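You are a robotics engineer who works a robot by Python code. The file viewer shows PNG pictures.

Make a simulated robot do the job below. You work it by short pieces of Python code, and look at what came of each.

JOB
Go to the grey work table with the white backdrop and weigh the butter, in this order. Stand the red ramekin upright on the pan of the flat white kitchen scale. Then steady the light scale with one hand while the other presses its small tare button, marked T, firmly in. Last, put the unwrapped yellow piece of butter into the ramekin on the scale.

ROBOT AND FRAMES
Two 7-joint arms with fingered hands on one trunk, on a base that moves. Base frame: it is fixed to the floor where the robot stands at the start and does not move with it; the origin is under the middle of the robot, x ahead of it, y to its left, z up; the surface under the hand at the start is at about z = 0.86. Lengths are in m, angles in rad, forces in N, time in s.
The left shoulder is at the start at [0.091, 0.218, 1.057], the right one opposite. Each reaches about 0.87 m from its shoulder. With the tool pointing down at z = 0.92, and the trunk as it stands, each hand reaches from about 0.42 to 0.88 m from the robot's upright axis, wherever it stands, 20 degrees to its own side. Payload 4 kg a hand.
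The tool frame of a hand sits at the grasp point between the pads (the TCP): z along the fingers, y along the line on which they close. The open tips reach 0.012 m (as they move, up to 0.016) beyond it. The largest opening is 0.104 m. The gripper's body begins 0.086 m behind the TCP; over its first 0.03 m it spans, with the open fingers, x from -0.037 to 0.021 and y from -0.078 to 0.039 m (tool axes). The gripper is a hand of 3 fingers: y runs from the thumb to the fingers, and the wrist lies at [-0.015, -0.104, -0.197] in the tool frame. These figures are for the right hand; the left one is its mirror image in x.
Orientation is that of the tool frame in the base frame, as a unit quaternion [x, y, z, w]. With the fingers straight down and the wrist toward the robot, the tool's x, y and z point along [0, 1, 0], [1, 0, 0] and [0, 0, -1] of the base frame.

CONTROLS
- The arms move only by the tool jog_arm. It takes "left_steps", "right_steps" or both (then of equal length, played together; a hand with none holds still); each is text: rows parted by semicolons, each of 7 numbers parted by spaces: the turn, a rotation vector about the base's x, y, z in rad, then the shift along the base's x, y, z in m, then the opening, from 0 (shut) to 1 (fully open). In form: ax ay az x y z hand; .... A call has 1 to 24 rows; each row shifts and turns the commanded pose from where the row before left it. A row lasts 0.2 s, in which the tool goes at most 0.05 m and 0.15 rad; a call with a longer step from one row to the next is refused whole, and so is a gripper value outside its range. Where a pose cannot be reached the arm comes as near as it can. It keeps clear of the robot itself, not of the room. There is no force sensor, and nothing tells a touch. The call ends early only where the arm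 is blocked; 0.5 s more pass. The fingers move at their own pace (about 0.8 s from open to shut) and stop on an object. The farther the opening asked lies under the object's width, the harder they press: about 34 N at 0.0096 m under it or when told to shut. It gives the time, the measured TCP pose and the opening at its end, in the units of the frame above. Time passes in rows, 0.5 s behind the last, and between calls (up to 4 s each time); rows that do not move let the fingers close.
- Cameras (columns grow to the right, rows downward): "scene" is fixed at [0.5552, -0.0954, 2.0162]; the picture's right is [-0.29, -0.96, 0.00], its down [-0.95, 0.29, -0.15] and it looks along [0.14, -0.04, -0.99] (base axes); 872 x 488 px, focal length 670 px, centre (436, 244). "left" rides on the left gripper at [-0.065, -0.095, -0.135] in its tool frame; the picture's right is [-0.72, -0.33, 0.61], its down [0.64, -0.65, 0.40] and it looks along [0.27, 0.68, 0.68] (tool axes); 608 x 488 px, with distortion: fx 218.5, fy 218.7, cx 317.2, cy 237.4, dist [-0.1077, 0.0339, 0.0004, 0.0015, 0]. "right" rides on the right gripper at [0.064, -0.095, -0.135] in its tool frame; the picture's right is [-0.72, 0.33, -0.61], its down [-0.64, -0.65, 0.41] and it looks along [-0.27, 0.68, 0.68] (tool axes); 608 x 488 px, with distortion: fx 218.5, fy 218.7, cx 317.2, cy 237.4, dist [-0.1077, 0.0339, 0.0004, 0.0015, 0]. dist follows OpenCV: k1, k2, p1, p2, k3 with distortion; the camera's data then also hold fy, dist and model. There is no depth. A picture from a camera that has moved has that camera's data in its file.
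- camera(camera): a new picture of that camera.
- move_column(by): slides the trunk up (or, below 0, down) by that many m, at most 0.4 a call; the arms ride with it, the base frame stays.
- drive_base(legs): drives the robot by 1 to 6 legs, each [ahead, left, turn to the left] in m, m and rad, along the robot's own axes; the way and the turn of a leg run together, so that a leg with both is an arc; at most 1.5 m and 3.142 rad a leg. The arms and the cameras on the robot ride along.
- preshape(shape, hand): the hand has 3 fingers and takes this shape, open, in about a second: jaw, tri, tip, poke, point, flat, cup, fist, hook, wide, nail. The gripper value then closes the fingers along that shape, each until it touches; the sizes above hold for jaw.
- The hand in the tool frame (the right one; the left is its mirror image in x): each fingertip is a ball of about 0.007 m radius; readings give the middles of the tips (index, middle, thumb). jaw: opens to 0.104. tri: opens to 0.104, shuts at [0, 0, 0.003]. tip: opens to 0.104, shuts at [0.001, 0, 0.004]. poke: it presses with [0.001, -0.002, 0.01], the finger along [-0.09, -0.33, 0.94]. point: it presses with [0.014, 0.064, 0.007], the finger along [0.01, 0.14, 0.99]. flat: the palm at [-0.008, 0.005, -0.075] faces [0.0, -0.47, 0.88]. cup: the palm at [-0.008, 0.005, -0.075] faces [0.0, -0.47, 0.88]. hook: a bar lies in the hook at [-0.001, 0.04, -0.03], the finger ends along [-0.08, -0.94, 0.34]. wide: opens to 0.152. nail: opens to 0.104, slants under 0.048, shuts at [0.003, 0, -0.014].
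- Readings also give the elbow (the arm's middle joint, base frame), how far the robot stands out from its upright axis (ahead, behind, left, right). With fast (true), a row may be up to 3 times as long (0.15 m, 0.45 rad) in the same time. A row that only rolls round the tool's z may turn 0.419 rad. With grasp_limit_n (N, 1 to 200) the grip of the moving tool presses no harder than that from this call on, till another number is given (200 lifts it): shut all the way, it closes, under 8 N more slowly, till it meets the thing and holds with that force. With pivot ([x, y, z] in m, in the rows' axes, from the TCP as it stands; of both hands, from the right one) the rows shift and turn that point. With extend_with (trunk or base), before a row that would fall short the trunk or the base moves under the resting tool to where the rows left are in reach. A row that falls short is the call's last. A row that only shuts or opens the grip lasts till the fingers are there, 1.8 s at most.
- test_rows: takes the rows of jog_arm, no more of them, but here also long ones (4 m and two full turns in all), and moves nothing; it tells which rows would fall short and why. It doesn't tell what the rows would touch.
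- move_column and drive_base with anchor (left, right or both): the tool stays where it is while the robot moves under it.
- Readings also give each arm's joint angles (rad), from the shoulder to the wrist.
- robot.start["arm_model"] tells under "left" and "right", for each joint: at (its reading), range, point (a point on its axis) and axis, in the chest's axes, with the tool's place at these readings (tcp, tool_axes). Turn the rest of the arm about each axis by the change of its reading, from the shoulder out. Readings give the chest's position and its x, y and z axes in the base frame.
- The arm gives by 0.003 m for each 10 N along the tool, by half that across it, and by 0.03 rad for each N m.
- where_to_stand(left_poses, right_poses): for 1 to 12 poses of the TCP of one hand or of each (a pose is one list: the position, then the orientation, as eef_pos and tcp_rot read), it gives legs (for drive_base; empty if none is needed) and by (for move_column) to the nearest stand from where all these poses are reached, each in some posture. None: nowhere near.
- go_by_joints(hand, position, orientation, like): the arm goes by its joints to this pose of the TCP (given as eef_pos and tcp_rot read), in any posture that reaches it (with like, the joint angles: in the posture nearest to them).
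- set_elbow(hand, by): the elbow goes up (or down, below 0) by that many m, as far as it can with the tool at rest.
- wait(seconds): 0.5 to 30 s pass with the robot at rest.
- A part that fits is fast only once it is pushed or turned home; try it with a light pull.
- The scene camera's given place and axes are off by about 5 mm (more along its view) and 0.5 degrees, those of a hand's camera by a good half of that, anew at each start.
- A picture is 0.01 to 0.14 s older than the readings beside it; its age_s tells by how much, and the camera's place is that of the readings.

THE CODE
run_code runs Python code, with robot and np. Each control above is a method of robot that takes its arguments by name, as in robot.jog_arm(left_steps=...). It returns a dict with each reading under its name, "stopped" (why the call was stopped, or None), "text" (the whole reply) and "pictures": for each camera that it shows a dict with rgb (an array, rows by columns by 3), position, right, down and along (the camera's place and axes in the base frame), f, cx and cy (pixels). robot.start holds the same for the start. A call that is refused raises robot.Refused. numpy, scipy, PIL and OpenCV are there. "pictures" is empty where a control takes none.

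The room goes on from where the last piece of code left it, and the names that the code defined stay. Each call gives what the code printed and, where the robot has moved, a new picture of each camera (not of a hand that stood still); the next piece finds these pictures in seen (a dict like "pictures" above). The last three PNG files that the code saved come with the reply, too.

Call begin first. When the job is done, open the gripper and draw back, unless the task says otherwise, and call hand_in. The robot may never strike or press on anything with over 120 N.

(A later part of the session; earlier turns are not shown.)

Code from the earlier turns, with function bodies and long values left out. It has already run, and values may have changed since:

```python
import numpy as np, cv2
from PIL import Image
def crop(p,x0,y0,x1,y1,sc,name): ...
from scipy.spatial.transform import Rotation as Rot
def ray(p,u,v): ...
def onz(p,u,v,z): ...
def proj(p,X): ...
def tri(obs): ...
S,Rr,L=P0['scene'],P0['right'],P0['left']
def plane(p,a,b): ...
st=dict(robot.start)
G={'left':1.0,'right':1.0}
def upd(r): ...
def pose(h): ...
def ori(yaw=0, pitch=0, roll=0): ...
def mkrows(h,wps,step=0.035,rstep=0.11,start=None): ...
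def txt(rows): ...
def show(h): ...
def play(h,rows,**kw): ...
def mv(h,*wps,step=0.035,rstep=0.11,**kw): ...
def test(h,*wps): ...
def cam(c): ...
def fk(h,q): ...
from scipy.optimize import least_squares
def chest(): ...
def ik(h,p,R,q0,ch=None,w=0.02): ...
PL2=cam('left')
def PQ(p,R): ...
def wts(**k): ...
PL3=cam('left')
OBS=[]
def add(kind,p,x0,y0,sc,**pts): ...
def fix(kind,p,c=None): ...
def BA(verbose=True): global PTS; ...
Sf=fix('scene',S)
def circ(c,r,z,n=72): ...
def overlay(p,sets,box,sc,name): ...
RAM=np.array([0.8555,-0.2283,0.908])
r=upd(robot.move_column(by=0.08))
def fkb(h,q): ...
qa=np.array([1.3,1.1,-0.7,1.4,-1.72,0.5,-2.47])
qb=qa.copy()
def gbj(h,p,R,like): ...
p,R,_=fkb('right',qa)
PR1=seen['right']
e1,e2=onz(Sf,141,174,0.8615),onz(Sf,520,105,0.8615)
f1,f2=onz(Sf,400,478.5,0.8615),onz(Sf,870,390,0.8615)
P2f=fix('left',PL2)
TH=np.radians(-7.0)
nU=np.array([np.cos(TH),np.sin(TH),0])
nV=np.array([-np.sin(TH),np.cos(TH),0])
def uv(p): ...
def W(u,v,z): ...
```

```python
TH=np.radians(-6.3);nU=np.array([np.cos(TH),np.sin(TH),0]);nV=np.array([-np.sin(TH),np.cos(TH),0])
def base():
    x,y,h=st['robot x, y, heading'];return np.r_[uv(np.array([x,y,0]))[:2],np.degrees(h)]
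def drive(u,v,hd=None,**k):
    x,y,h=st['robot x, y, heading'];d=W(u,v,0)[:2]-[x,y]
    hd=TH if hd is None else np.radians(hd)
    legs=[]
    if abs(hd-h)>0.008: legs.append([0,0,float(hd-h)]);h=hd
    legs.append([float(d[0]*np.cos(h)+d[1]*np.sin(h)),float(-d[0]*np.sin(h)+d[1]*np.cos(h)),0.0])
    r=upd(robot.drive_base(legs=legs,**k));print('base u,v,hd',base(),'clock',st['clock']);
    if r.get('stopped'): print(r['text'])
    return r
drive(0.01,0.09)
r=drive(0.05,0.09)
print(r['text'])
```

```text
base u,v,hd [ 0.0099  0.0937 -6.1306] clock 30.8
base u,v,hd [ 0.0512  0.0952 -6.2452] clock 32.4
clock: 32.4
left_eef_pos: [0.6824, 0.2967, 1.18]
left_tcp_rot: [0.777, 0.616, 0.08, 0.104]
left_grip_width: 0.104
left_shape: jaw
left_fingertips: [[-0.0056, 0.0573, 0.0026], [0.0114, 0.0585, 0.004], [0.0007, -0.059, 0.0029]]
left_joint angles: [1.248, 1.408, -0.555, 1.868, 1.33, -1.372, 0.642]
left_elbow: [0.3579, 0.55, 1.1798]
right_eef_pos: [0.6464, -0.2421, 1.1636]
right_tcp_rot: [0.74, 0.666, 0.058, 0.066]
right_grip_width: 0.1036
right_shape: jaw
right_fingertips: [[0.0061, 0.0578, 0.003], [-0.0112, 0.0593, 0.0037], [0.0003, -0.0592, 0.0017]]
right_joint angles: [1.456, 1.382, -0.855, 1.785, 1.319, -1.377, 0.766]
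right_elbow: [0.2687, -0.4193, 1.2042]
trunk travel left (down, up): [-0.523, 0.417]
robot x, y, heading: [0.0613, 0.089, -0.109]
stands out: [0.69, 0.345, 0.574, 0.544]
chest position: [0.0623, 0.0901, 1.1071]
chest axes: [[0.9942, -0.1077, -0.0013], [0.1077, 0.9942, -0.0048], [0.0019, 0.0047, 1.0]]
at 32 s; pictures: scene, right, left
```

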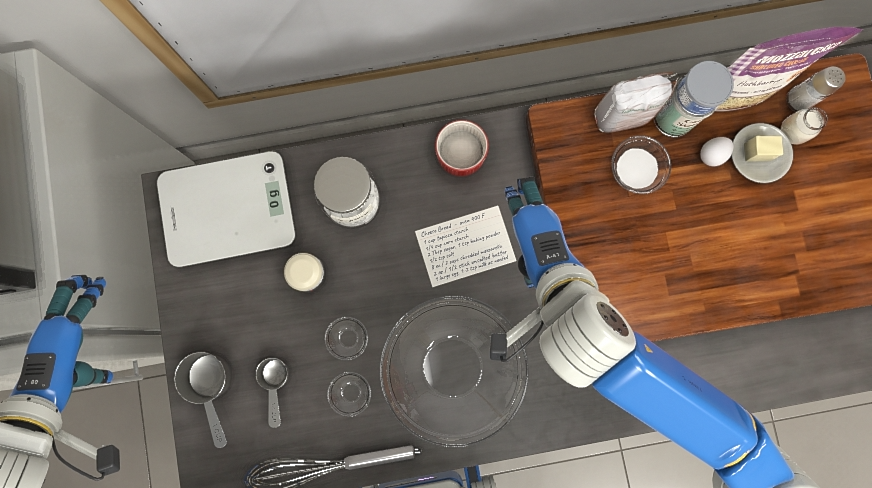

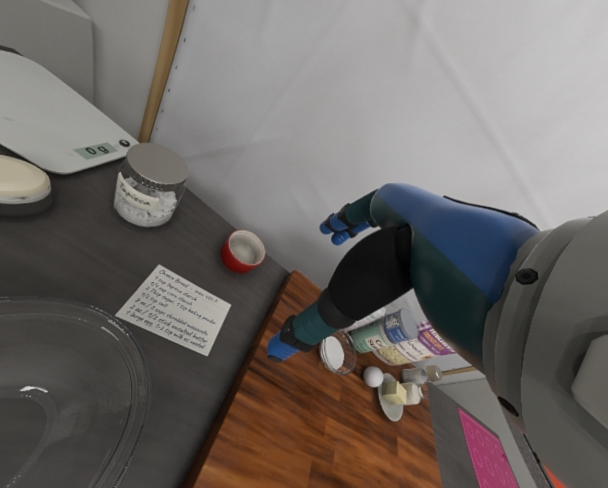

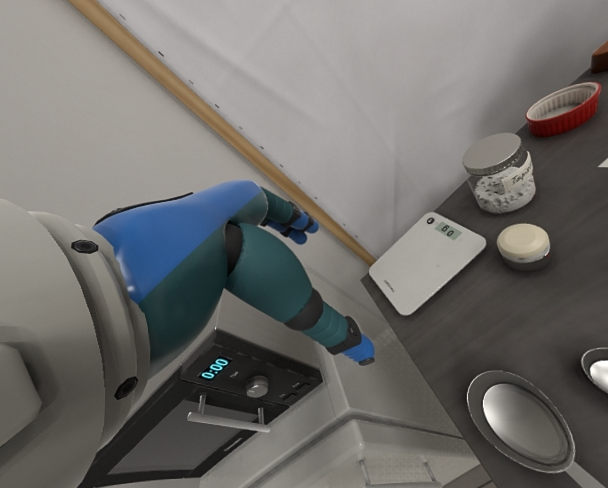

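```python
PR2=seen['right'];PL6=seen['left']
RG=ori(-6.3,7)
for z in (1.0,0.885): print(ik('right',[RAM[0],RAM[1],z],RG,np.array(st['right_joint angles'])))
test('right',([RAM[0]-0.02,RAM[1],1.0],RG),([RAM[0],RAM[1],0.96],RG),([RAM[0],RAM[1],0.883],RG))
r=mv('right',([RAM[0]-0.02,RAM[1],1.0],RG))
PR3=cam('right')
crop(PR3,60,130,400,420,3,'a.png')
```

```text
(array([ 1.4448,  0.733 , -1.0519,  0.8216,  1.1551, -1.0096,  0.4322]), 0.0001, 0.0, array([[ 0.1124, -0.0705,  1.109 ],
       [ 0.1258, -0.1369,  1.1266],
       [ 0.2072, -0.1877,  1.1284],
       [ 0.4128, -0.2812,  1.1383],
       [ 0.5188, -0.2841,  1.1503],
       [ 0.7268, -0.2295,  1.1832],
       [ 0.7649, -0.2336,  1.1435]]))
(array([ 1.2884,  0.6812, -1.0988,  0.8164,  1.0772, -0.8333,  0.5012]), 0.0001, 0.0, array([[ 0.1124, -0.0705,  1.109 ],
       [ 0.125 , -0.1378,  1.1236],
       [ 0.2056, -0.1883,  1.1108],
       [ 0.4099, -0.2811,  1.0833],
       [ 0.5163, -0.284 ,  1.0754],
       [ 0.7269, -0.2295,  1.0682],
       [ 0.7649, -0.2336,  1.0285]]))
every row is in reach
right fingertips at the last pose, as now bent (base frame): [[0.915, -0.234, 0.885], [0.914, -0.251, 0.884], [0.799, -0.227, 0.872]]
right pos [ 0.8374 -0.2319  0.9982] q [0.745 0.664 0.042 0.044] w 0.1036 elb [0.4003, -0.3151, 1.1334] j [1.405, 0.822, -1.035, 1.011, 1.112, -1.054, 0.534]
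at 34 s; pictures: scene, right, left, a.png
```

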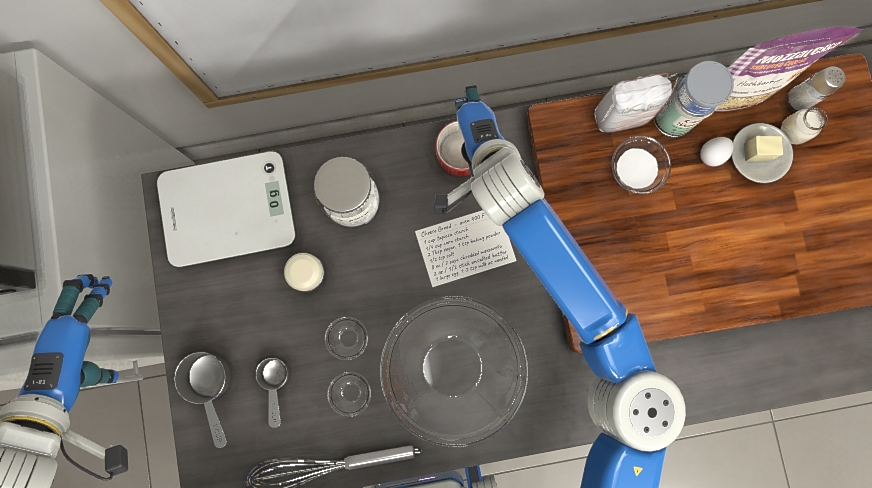

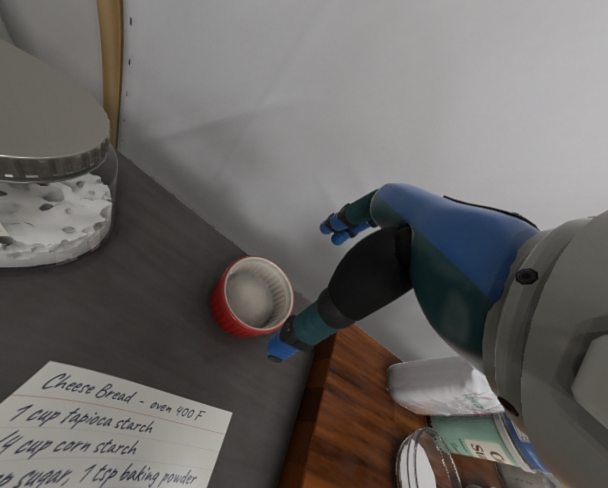

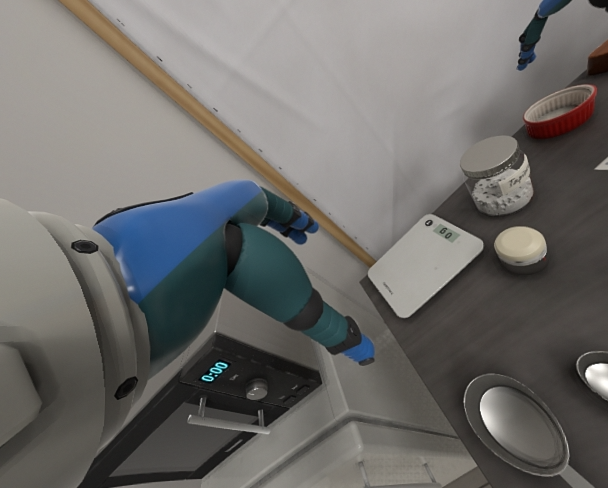

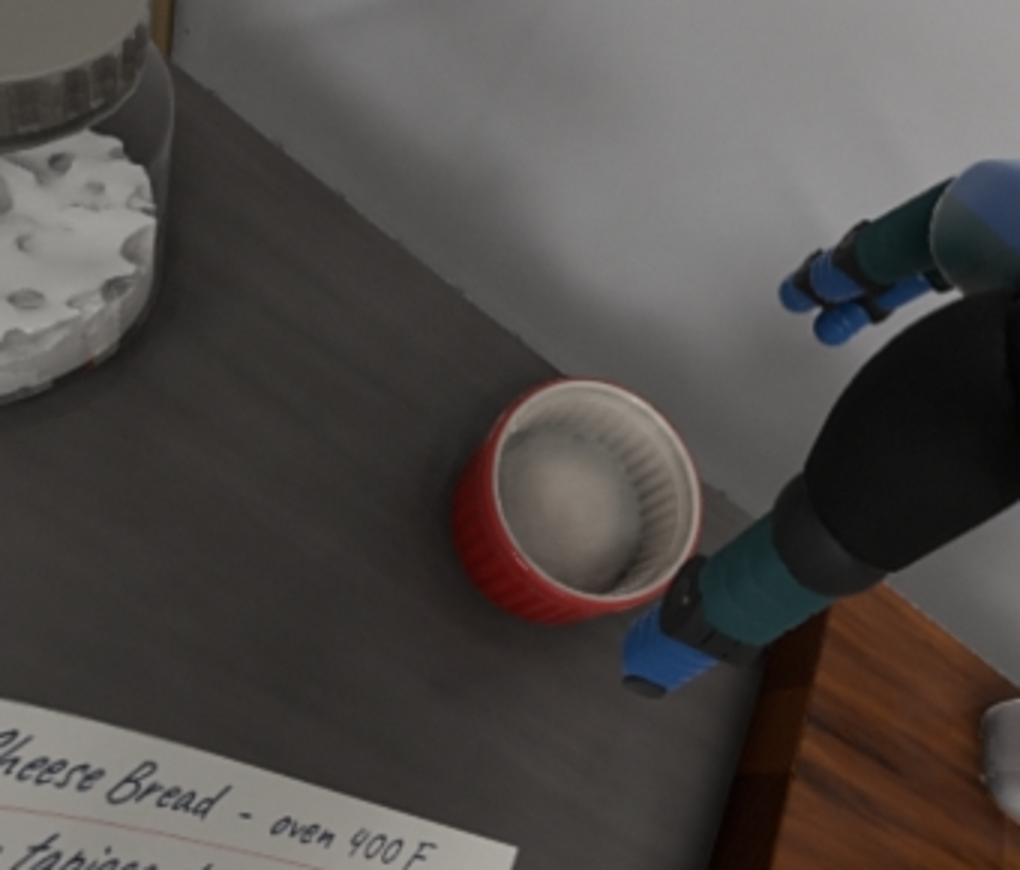

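```python
def sub(p,u,v,w=4):
    g=cv2.cvtColor(p['rgb'],cv2.COLOR_RGB2GRAY).astype(np.float32)
    c=cv2.cornerSubPix(g,np.array([[[u-.5,v-.5]]],np.float32),(w,w),(-1,-1),(3,50,0.01))[0,0]+0.5
    return float(c[0]),float(c[1])
def addsub(kind,p,names):
    for n in names:
        u,v=proj(fix(kind,p),PTS[n])[0];s=sub(p,u,v);print(n,(round(u,1),round(v,1)),np.round(s,1));OBS.append((kind,p,n)+s)
addsub('right',PR3,['P1','P2'])
addsub('right',PR2,['P1','P2','P3','P4'])
addsub('right',PR1,['P1','P2','P3'])
BA()
P=fix('right',PR3)
sets=[(circ(RAM,0.045,0.906),(0,255,0)),(circ(RAM,0.041,0.864),(0,255,255))]
overlay(P,sets,(190,230,320,360),7,'a.png');None
```

```text
P1 (np.float64(51.8), np.float64(362.7)) [ 50.1 360.9]
P2 (np.float64(235.4), np.float64(414.3)) [232.7 412.8]
P1 (np.float64(158.3), np.float64(263.6)) [159.1 264.3]
P2 (np.float64(230.9), np.float64(304.0)) [231.3 305. ]
P3 (np.float64(207.1), np.float64(356.0)) [207.3 356.4]
P4 (np.float64(113.0), np.float64(315.2)) [114.5 316.2]
P1 (np.float64(167.0), np.float64(243.8)) [167.2 243.4]
P2 (np.float64(231.5), np.float64(289.9)) [231.1 289.6]
P3 (np.float64(202.8), np.float64(335.0)) [202.3 334. ]
{'left': array([-0.008 , -0.0069,  0.004 , -0.0011,  0.0012,  0.0031]), 'right': array([-0.0039, -0.0078, -0.0011,  0.0008,  0.0015, -0.0019]), 'scene': array([-0.0043, -0.0032, -0.0065, -0.0001,  0.0009,  0.003 ])}
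P1 [ 0.7453 -0.1114  0.8609]
P2 [ 0.7475 -0.2637  0.8605]
P3 [ 0.6449 -0.2651  0.8605]
P4 [ 0.6422 -0.113   0.8605]
T [0.9213 0.1003 0.8802]
a [0.8973 0.1135 0.879 ]
b [0.8942 0.0913 0.88  ]
c [0.8356 0.0971 0.8799]
d [0.8381 0.1192 0.8787]
s2 [0.8275 0.1131 0.8793]
sm [0.8262 0.1831 0.8794]
tc [0.9804 0.3231 0.8603]
('left', 0, [('T', 0.2), ('a', 0.0), ('b', 0.3), ('c', 0.2), ('d', 0.0), ('sm', 0.1), ('s2', 0.0), ('tc', 0.1)])
('left', 1, [('T', 0.1), ('a', 0.4), ('b', 0.3), ('c', 0.3), ('d', 0.2), ('sm', 0.2), ('s2', 0.2), ('tc', 0.2), ('P1', 0.1), ('P2', 0.3)])
('scene', 2, [('T', 0.2), ('a', 0.3), ('b', 0.5), ('c', 0.5), ('d', 0.5), ('sm', 0.1), ('s2', 0.1), ('tc', 0.1), ('P1', 0.4), ('P2', 0.1), ('P3', 0.2), ('P4', 0.3)])
('left', 3, [('T', 0.2), ('a', 0.3), ('b', 0.6), ('c', 0.2), ('d', 1.0), ('sm', 0.1), ('P1', 0.2), ('P2', 0.4)])
('right', 4, [('T', 0.2), ('a', 0.7), ('b', 0.8), ('c', 1.0), ('d', 0.6), ('sm', 0.1), ('P1', 0.2), ('P2', 0.2), ('P3', 0.2)])
('left', 5, [('T', 0.2), ('a', 0.1), ('b', 0.5), ('c', 0.0), ('d', 0.3), ('sm', 0.3), ('tc', 0.2), ('P1', 0.1)])
('right', 6, [('P1', 0.0), ('P2', 0.2)])
('right', 7, [('P1', 0.1), ('P2', 0.3), ('P3', 0.1), ('P4', 0.2)])
('right', 8, [('P1', 0.1), ('P2', 0.1), ('P3', 0.3)])
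at 34 s; pictures: a.png
```

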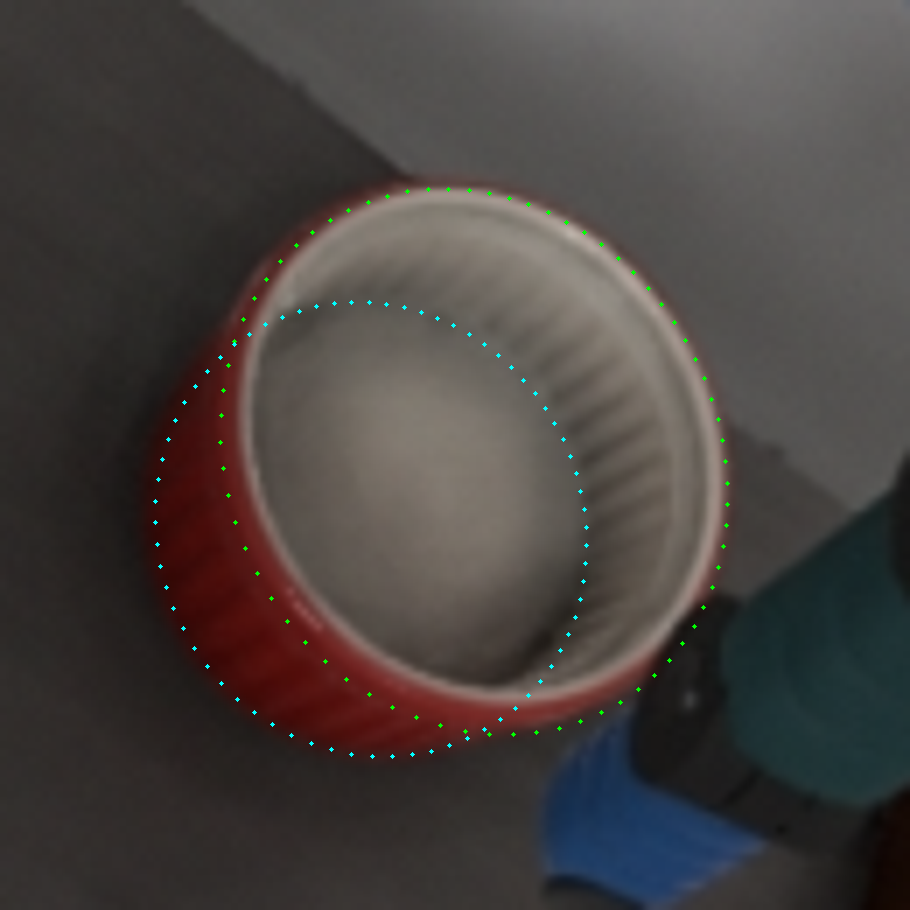

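```python
RAM=np.array([0.8565,-0.2270,0.907]);ZT=0.8605;ZS=0.8795
RG=ori(-6.3,3)
gp=RAM+0.0013*nV
test('right',([gp[0],gp[1],0.93],RG),([gp[0],gp[1],0.885],RG))
r=mv('right',([gp[0],gp[1],0.96],RG),([gp[0],gp[1],0.93],RG),step=0.015)
def tips(h):
    p,R=pose(h);return R.apply(np.array(st[h+'_fingertips']))+p
print(tips('right'), np.linalg.norm(tips('right')[:,:2]-RAM[:2],axis=1))
PR4=cam('right');P=fix('right',PR4)
sets=[(circ(RAM,0.045,0.906),(0,255,0)),(circ(RAM,0.041,0.864),(0,255,255)),(tips('right'),(255,255,0))]
overlay(P,sets,(200,170,400,380),5,'a.png');None
```

```text
every row is in reach
right fingertips at the last pose, as now bent (base frame): [[0.914, -0.228, 0.885], [0.913, -0.245, 0.884], [0.797, -0.221, 0.88]]
right pos [ 0.8557 -0.2277  0.9301] q [0.744 0.668 0.017 0.02 ] w 0.1036 elb [0.4191, -0.2745, 1.1091] j [1.375, 0.658, -1.037, 0.747, 1.131, -0.988, 0.401]
[[ 0.9139 -0.2278  0.9301]
 [ 0.9136 -0.2452  0.9295]
 [ 0.797  -0.2211  0.9253]] [0.0574 0.0599 0.0598]
at 36 s; pictures: scene, right, a.png
```

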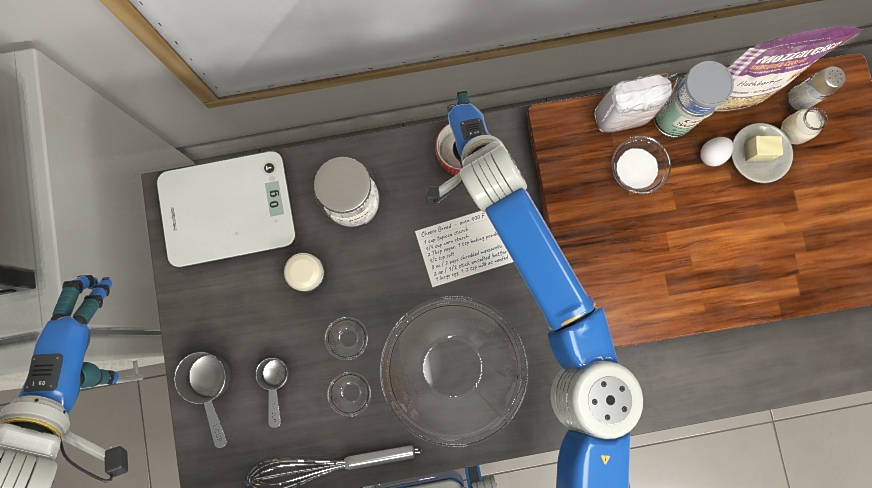

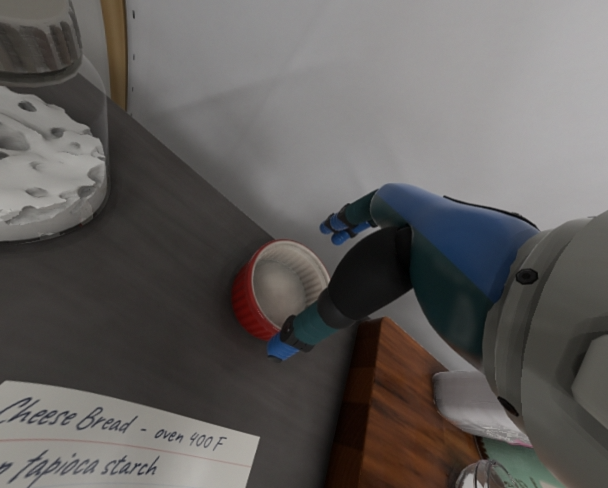

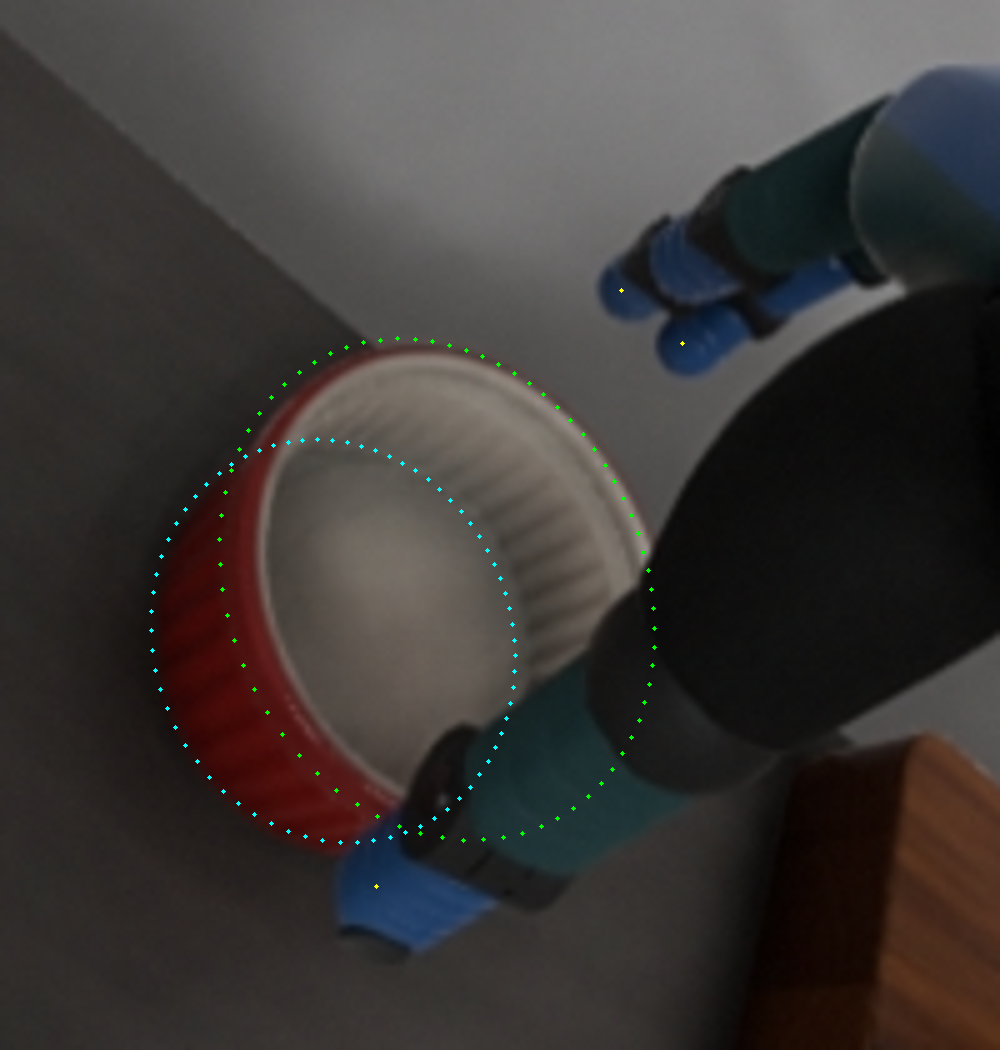

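```python
r=upd(robot.preshape(shape='wide',hand='right'));print(st['right_fingertips'],st['right_grip_width'])
G['right']=0.8
r=mv('right',(None,None,0.8));print(st['right_fingertips'])
r=mv('right',([gp[0],gp[1]-0.001,0.893],RG),step=0.008)
print(tips('right'), np.linalg.norm(tips('right')[:,:2]-RAM[:2],axis=1))
PR5=cam('right');P=fix('right',PR5)
sets=[(circ(RAM,0.045,0.906),(0,255,0)),(circ(RAM,0.041,0.864),(0,255,255)),(tips('right'),(255,255,0))]
overlay(P,sets,(200,170,400,400),4.5,'a.png');None
```

```text
[[0.0052, 0.0825, -0.0137], [-0.0114, 0.0821, -0.0132], [0.0004, -0.0831, -0.0132]] 0.1513
right pos [ 0.8556 -0.2275  0.9304] q [0.744 0.668 0.017 0.02 ] w 0.1201 elb [0.4191, -0.2745, 1.1091] j [1.377, 0.658, -1.037, 0.747, 1.133, -0.988, 0.401]
[[0.0058, 0.0675, -0.0021], [-0.0108, 0.0683, -0.0006], [0.0009, -0.0681, -0.0025]]
right pos [ 0.8567 -0.2249  0.8927] q [0.744 0.668 0.017 0.02 ] w 0.1202 elb [0.4213, -0.2669, 1.0897] j [1.328, 0.628, -1.04, 0.728, 1.103, -0.932, 0.412]
[[ 0.9242 -0.2258  0.8982]
 [ 0.9233 -0.243   0.8969]
 [ 0.7891 -0.2173  0.8916]] [0.0677 0.0687 0.0681]
at 40 s; pictures: scene, right, a.png
```

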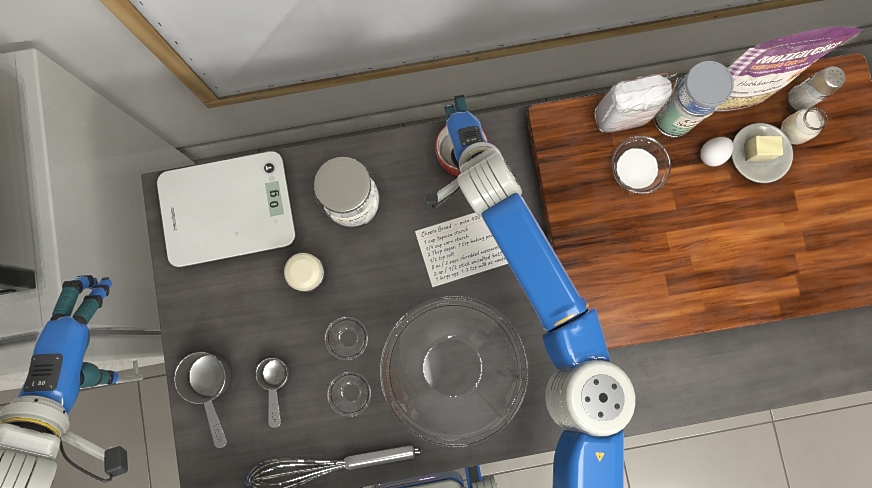

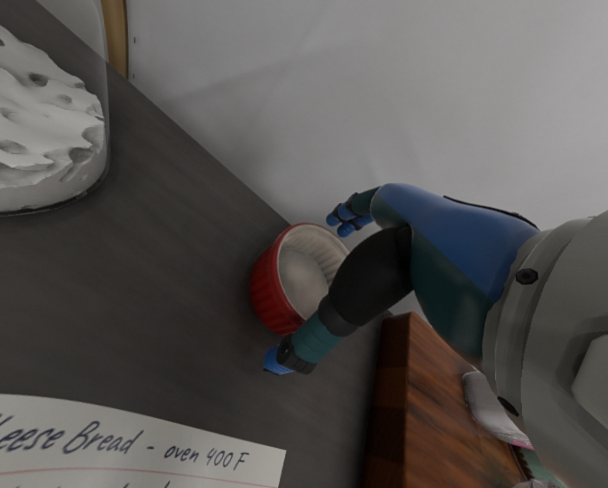

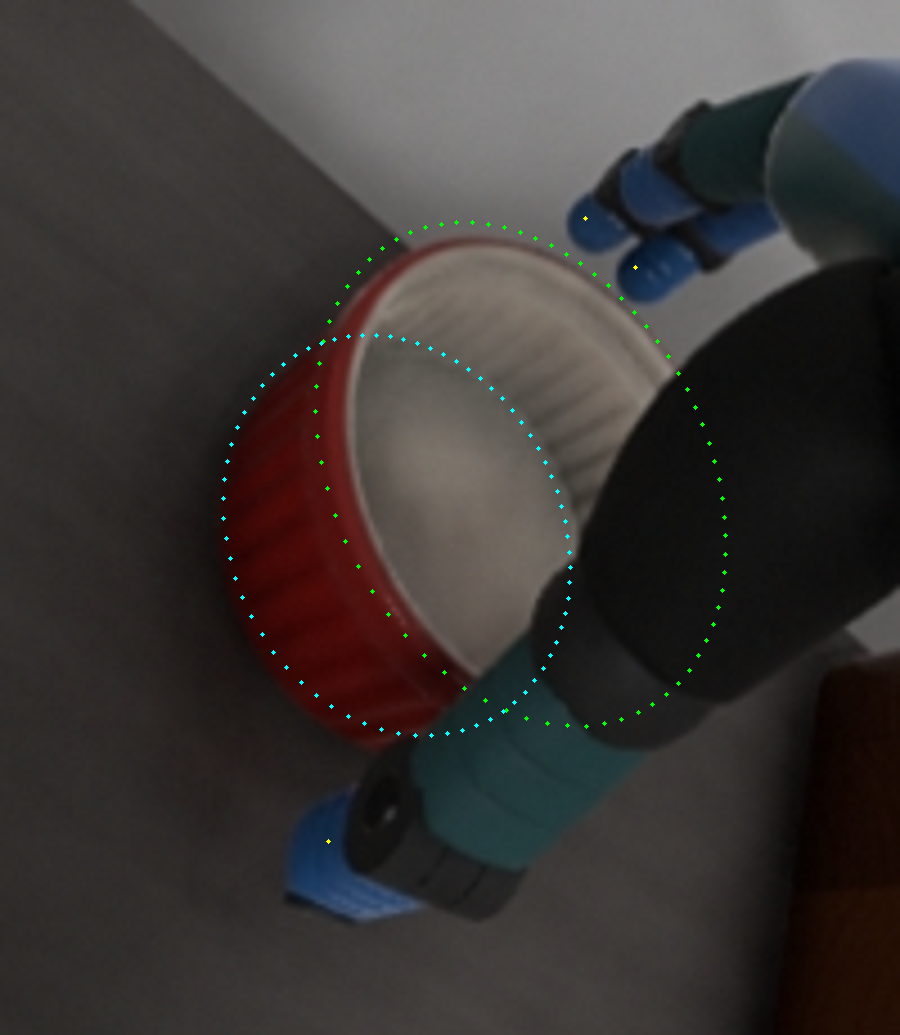

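```python
def rel(h,d,n=1,g=None,rv=(0,0,0),**kw):
    g=G[h] if g is None else g
    return play(h,[list(np.array(rv)/n)+list(np.array(d,float)/n)+[g]]*n,**kw)
rel('right',[-0.0005,-0.0007,-0.002])
rel('right',[0,0,0],g=0.66,grasp_limit_n=15)
print(st['right_fingertips'])
rel('right',[0,0,0],g=0.0,grasp_limit_n=15)
print(st['right_fingertips']); ZG=st['right_eef_pos'][2]; GP=pose('right')
PR6=cam('right')
rel('right',[0,0,0.024],n=4)
print(st['right_fingertips'])
PR7=cam('right')
a=overlay(PR6,[],(200,170,400,400),3,None);b=overlay(PR7,[],(200,170,400,400),3,None);Image.fromarray(np.hstack([a,b])).save('a.png')
```

```text
right pos [ 0.856  -0.2265  0.8903] q [0.744 0.668 0.017 0.02 ] w 0.1202 elb [0.4176, -0.2722, 1.087] j [1.321, 0.632, -1.04, 0.733, 1.101, -0.93, 0.414]
right pos [ 0.8573 -0.2276  0.8908] q [0.744 0.668 0.017 0.02 ] w 0.1005 elb [0.4216, -0.2685, 1.0855] j [1.325, 0.627, -1.038, 0.719, 1.107, -0.929, 0.405]
[[0.0059, 0.0576, 0.0035], [-0.0109, 0.0573, 0.0042], [0.0001, -0.0623, -0.0004]]
right pos [ 0.8573 -0.2276  0.8907] q [0.744 0.668 0.017 0.02 ] w 0.0979 elb [0.4176, -0.27, 1.086] j [1.325, 0.628, -1.038, 0.723, 1.105, -0.927, 0.407]
[[0.0061, 0.0548, 0.0043], [-0.0112, 0.0486, 0.0041], [0.0003, -0.0601, 0.0029]]
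right pos [ 0.8559 -0.2268  0.9136] q [0.745 0.667 0.017 0.019] w 0.0906 elb [0.4199, -0.2691, 1.1008] j [1.351, 0.644, -1.025, 0.74, 1.11, -0.969, 0.405]
[[0.006, 0.0484, 0.0053], [-0.0108, 0.0454, 0.0036], [-0.0003, -0.0532, 0.0036]]
at 44 s; pictures: scene, right, a.png
```

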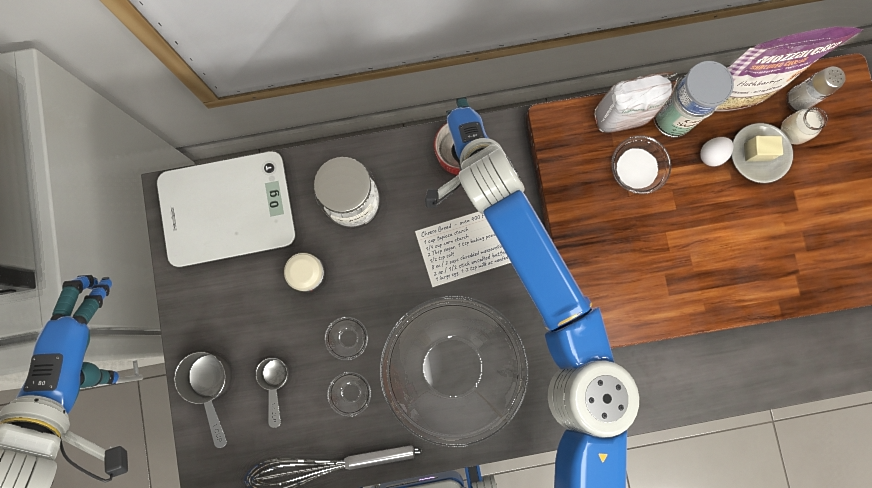

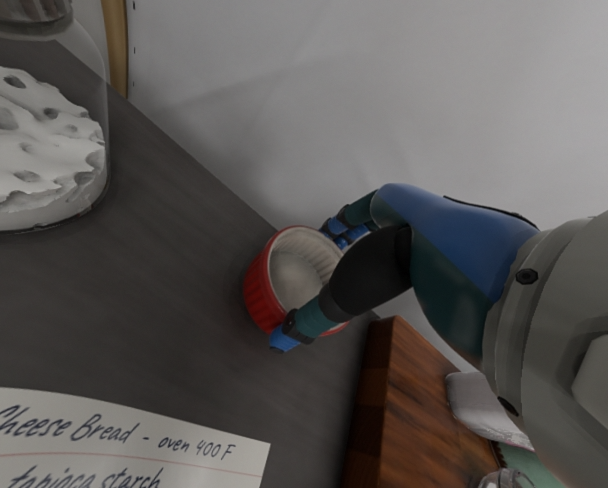

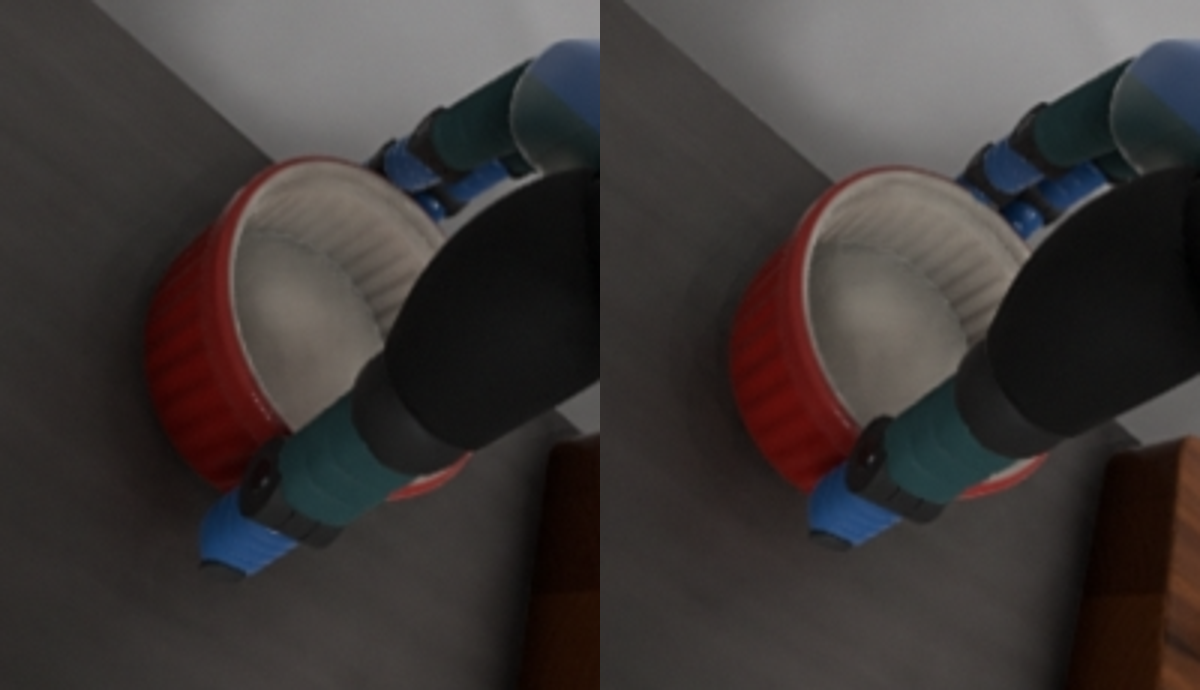

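```python
r=upd(robot.wait(seconds=3));show('right');print(st['right_fingertips'])
PR8=cam('right')
a=overlay(PR7,[],(230,200,370,360),4.5,None);b=overlay(PR8,[],(230,200,370,360),4.5,None);Image.fromarray(np.hstack([a,b])).save('a.png')
crop(PR8,230,200,370,360,7,'b.png')
PL7=cam('left');crop(PL7,500,50,608,160,8,'c.png')
```

```text
right pos [ 0.8566 -0.2261  0.9137] q [0.745 0.667 0.017 0.019] w 0.0906 elb [0.4199, -0.2691, 1.1008] j [1.351, 0.644, -1.025, 0.74, 1.11, -0.969, 0.405]
[[0.0056, 0.0471, 0.0054], [-0.0108, 0.0454, 0.0036], [-0.0003, -0.0532, 0.0036]]
at 47 s; pictures: scene, a.png, b.png, c.png
```

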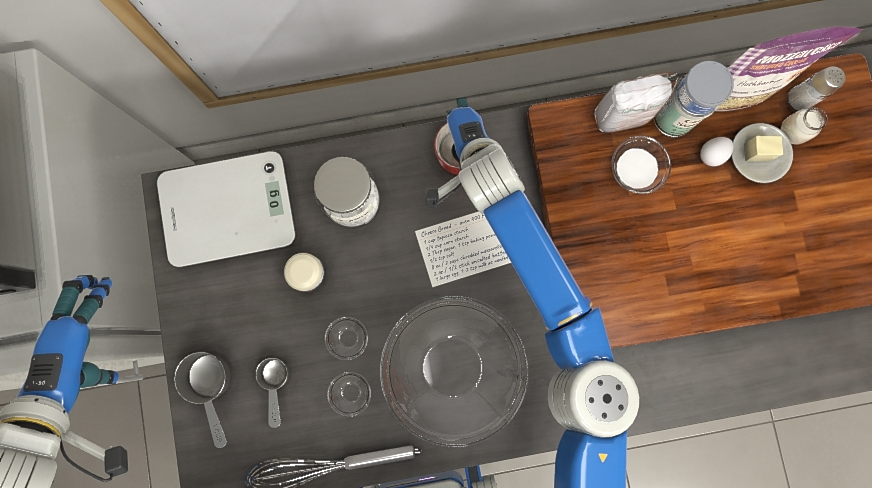

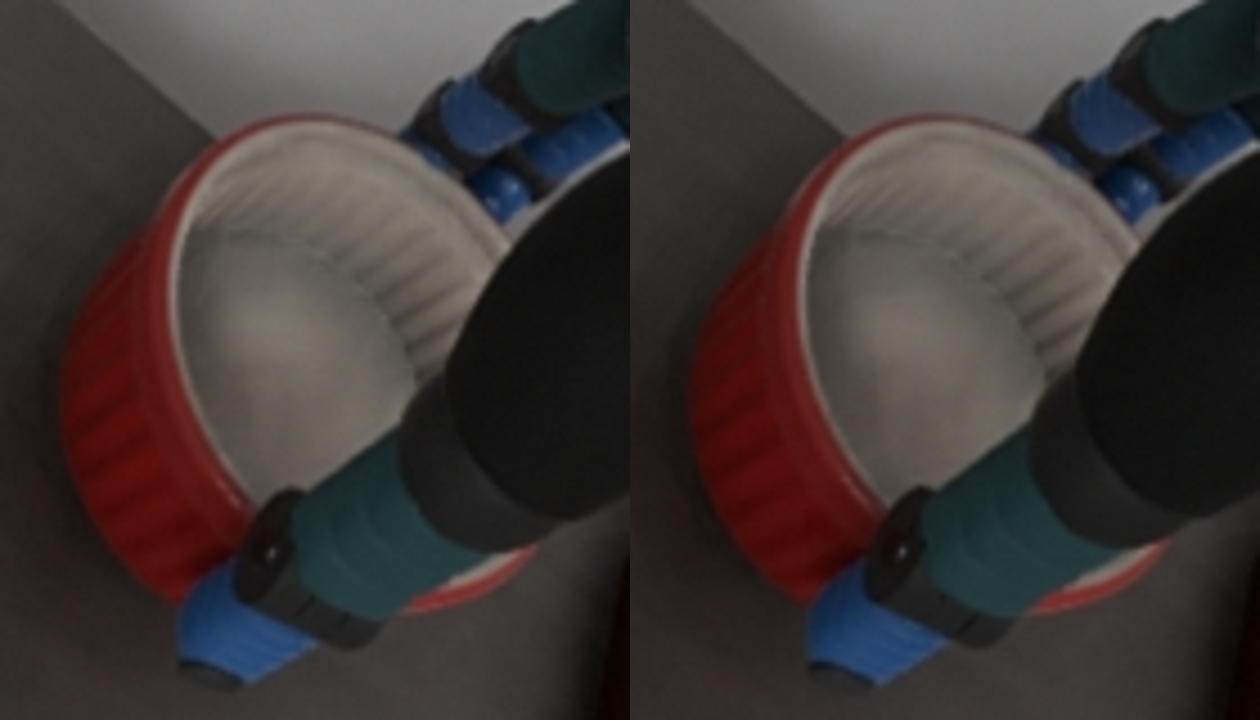

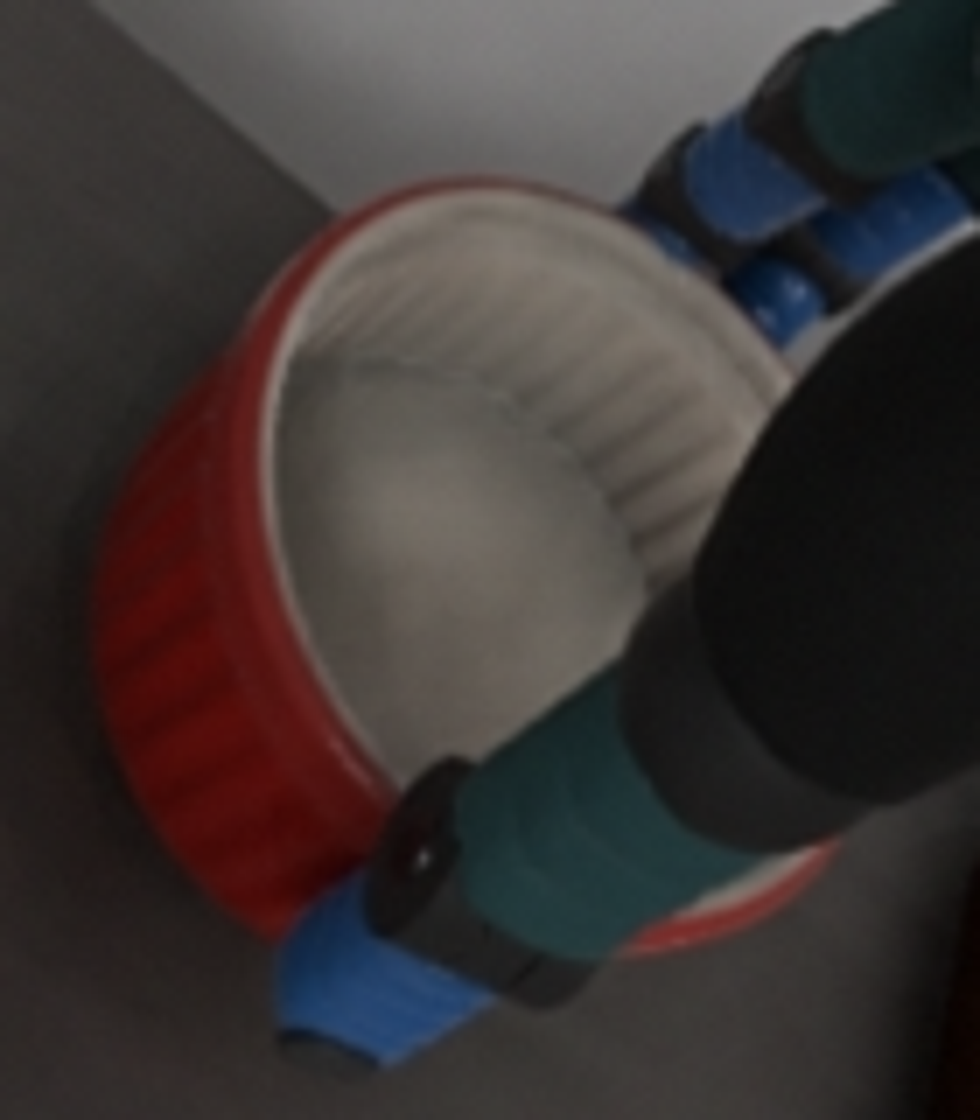

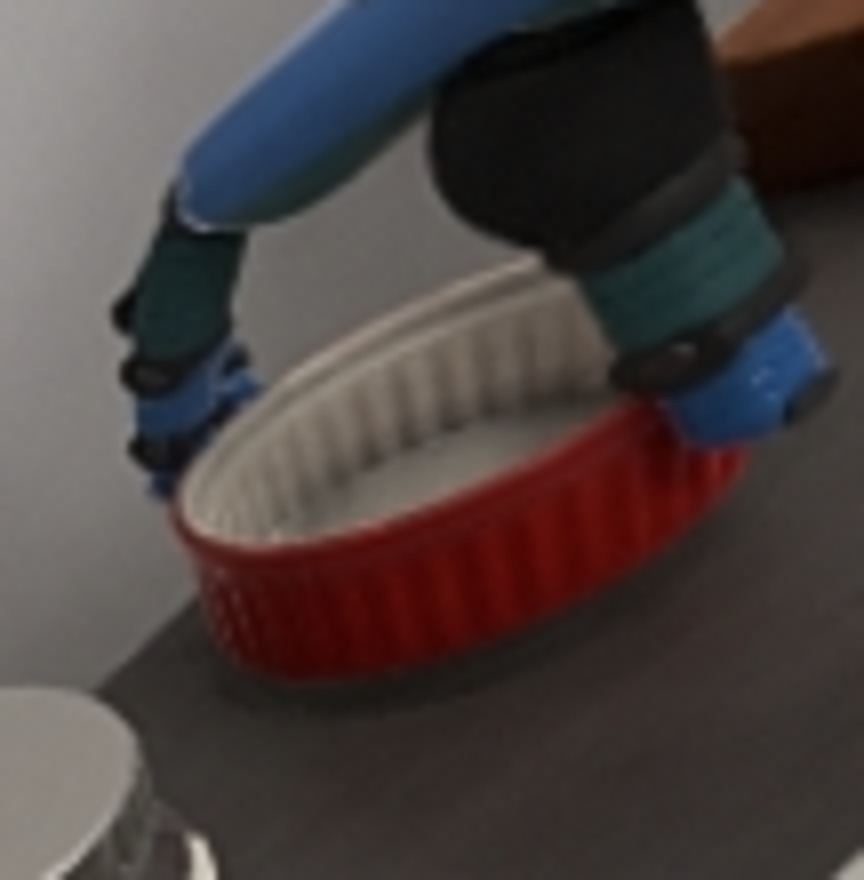

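```python
def rimfit(views,x0,r=None,fixtilt=False):
    # x: cx,cy,cz,tx,ty,r
    def f(x):
        n=np.array([x[3],x[4],1.]);n/=np.linalg.norm(n);c=x[:3];res=[]
        e1=np.cross([0,1,0],n);e1/=np.linalg.norm(e1);e2=np.cross(n,e1);a=np.linspace(0,2*np.pi,1440)
        C=c+x[5]*(np.outer(np.cos(a),e1)+np.outer(np.sin(a),e2))
        for p,pts in views:
            U=proj(p,C)
            for q in pts:
                i=np.argmin(np.linalg.norm(U-q,axis=1));t=U[(i+1)%1439]-U[(i-1)%1439];t/=np.linalg.norm(t)
                res.append((q[0]-U[i,0])*t[1]-(q[1]-U[i,1])*t[0])
        if r: res.append((x[5]-r)/0.0001)
        if fixtilt: res+=[x[3]/1e-4,x[4]/1e-4]
        return np.array(res)
    s=least_squares(f,x0,x_scale=0.01,diff_step=None);return s.x,np.sqrt(np.mean(s.fun**2))
def cp(x0,y0,sc,pts): return np.array(pts,float)/sc+[x0,y0]
v3=(fix('right',PR3),cp(190,230,7,[(440,197),(560,228),(660,320),(712,440),(712,540),(680,620),(600,685),(500,696),(400,672),(300,590),(252,480),(247,390),(280,290),(350,220)]))
vs=(fix('scene',S),cp(400,90,7,[(435,220),(560,270),(607,385),(560,505),(435,556),(305,500),(262,385),(310,270)]))
x,e=rimfit([v3,vs],[0.856,-0.227,0.907,0,0,0.042],fixtilt=True);print(x,e);RR=x[5];HR=x[2]-ZT
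v8=(fix('right',PR8),cp(230,200,7,[(480,188),(600,218),(700,278),(785,380),(400,205),(330,262),(280,360),(265,460),(280,590),(330,705),(385,775),(760,885),(700,915)]))
v7=(fix('left',PL7),cp(500,50,8,[(183,500),(210,540),(280,545),(400,510),(520,458),(620,402),(530,260),(400,310),(280,385),(210,455)]))
for vv in ([v8],[v8,v7]):
    x,e=rimfit(vv,[0.856,-0.227,0.925,0,0,0.042],r=RR);print(x,e)
print(tips('right'))
```

```text
[ 0.8578 -0.2288  0.9047  0.      0.      0.0423] 0.4315011897684226
[ 0.855  -0.2267  0.9202  0.0128  0.004   0.0423] 0.2905899871322113
[ 0.8542 -0.2261  0.9223  0.0345  0.0266  0.0423] 0.6637683375670533
[[ 0.9042 -0.2257  0.9107]
 [ 0.9007 -0.2418  0.9124]
 [ 0.8039 -0.2206  0.9074]]
at 47 s; pictures: none, as the robot has not moved
```

```python
P2f=fix('left',PL2)
for q in [(606,486),(606,400),(606,330),(500,486),(410,486)]: print(q,uv(onz(P2f,*q,0)))
print('microwave',tri([(P2f,254,353),(fix('left',PL3),294,333),(fix('left',PL6),321,372)]))
r=mv('right',([0.855,-0.227,0.96],None),(W(0.76,-0.10,1.06),None),step=0.015)
print(st['right_fingertips'])
r=mv('left',(W(0.58,0.32,1.16),ori(-6.3,10)))
```

```text
(606, 486) [0.0382 0.8219 0.    ]
(606, 400) [-0.0367  0.5994  0.    ]
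(606, 330) [-0.099   0.3764  0.    ]
(500, 486) [0.2762 0.9678 0.    ]
(410, 486) [ 0.5901  1.1279 -0.    ]
microwave (array([0.8703, 0.5406, 0.8544]), [0.0091, 0.0101, 0.0032])
right pos [ 0.7431 -0.1839  1.0613] q [0.745 0.667 0.017 0.019] w 0.0905 elb [0.3645, -0.356, 1.1672] j [1.463, 1.004, -1.005, 1.452, 1.171, -1.337, 0.766]
[[0.0056, 0.0471, 0.0054], [-0.0108, 0.0454, 0.0036], [-0.0002, -0.0521, 0.0044]]
left pos [0.6124 0.254  1.1591] q [0.741 0.665 0.061 0.067] w 0.104 elb [0.3591, 0.548, 1.1905] j [1.306, 1.412, -0.583, 2.117, 1.323, -1.574, 0.981]
at 52 s; pictures: scene, right, left
```

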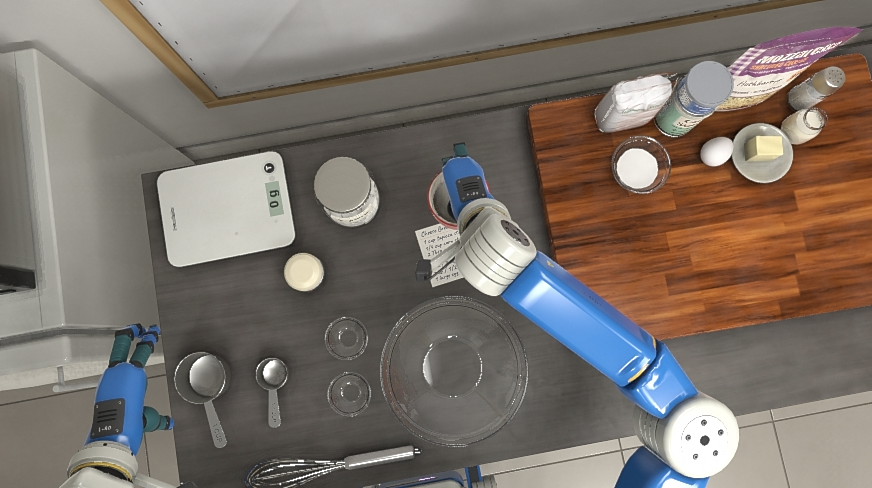

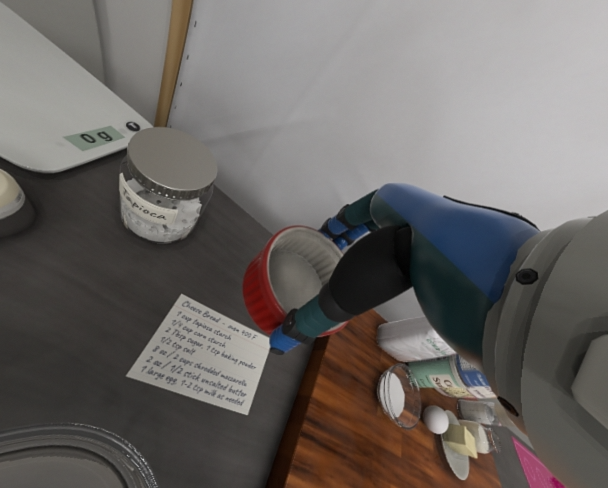

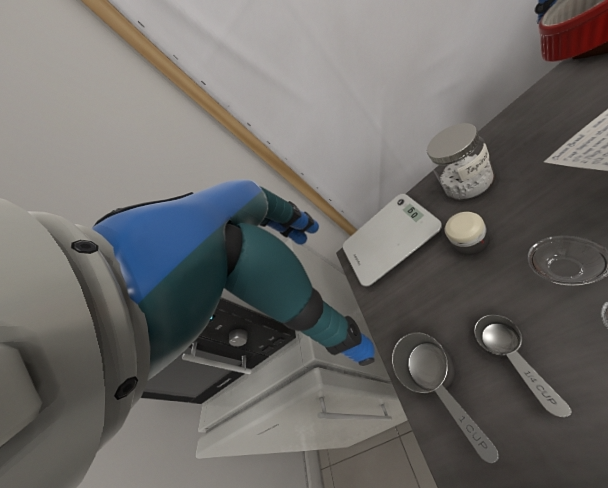

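```python
drive(0.015,0.10)
drive(0.015,0.335)
drive(0.052,0.335)
show('right');show('left');print(st['right_fingertips'])
```

```text
base u,v,hd [ 0.0132  0.102  -5.8442] clock 53.7
base u,v,hd [ 0.0184  0.3296 -5.9588] clock 56.2
base u,v,hd [ 0.0532  0.3386 -6.1879] clock 57.7
right pos [0.7705 0.0671 1.0623] q [0.743 0.669 0.016 0.02 ] w 0.0904 elb [0.3917, -0.1079, 1.1716] j [1.454, 1.002, -1.009, 1.461, 1.164, -1.33, 0.775]
left pos [0.6376 0.5027 1.1592] q [0.741 0.666 0.06  0.068] w 0.104 elb [0.3818, 0.7943, 1.1921] j [1.304, 1.415, -0.579, 2.119, 1.326, -1.573, 0.979]
[[0.0056, 0.0471, 0.0054], [-0.0115, 0.0455, 0.0041], [0.0, -0.0537, 0.0027]]
at 58 s; pictures: scene, right, left
```

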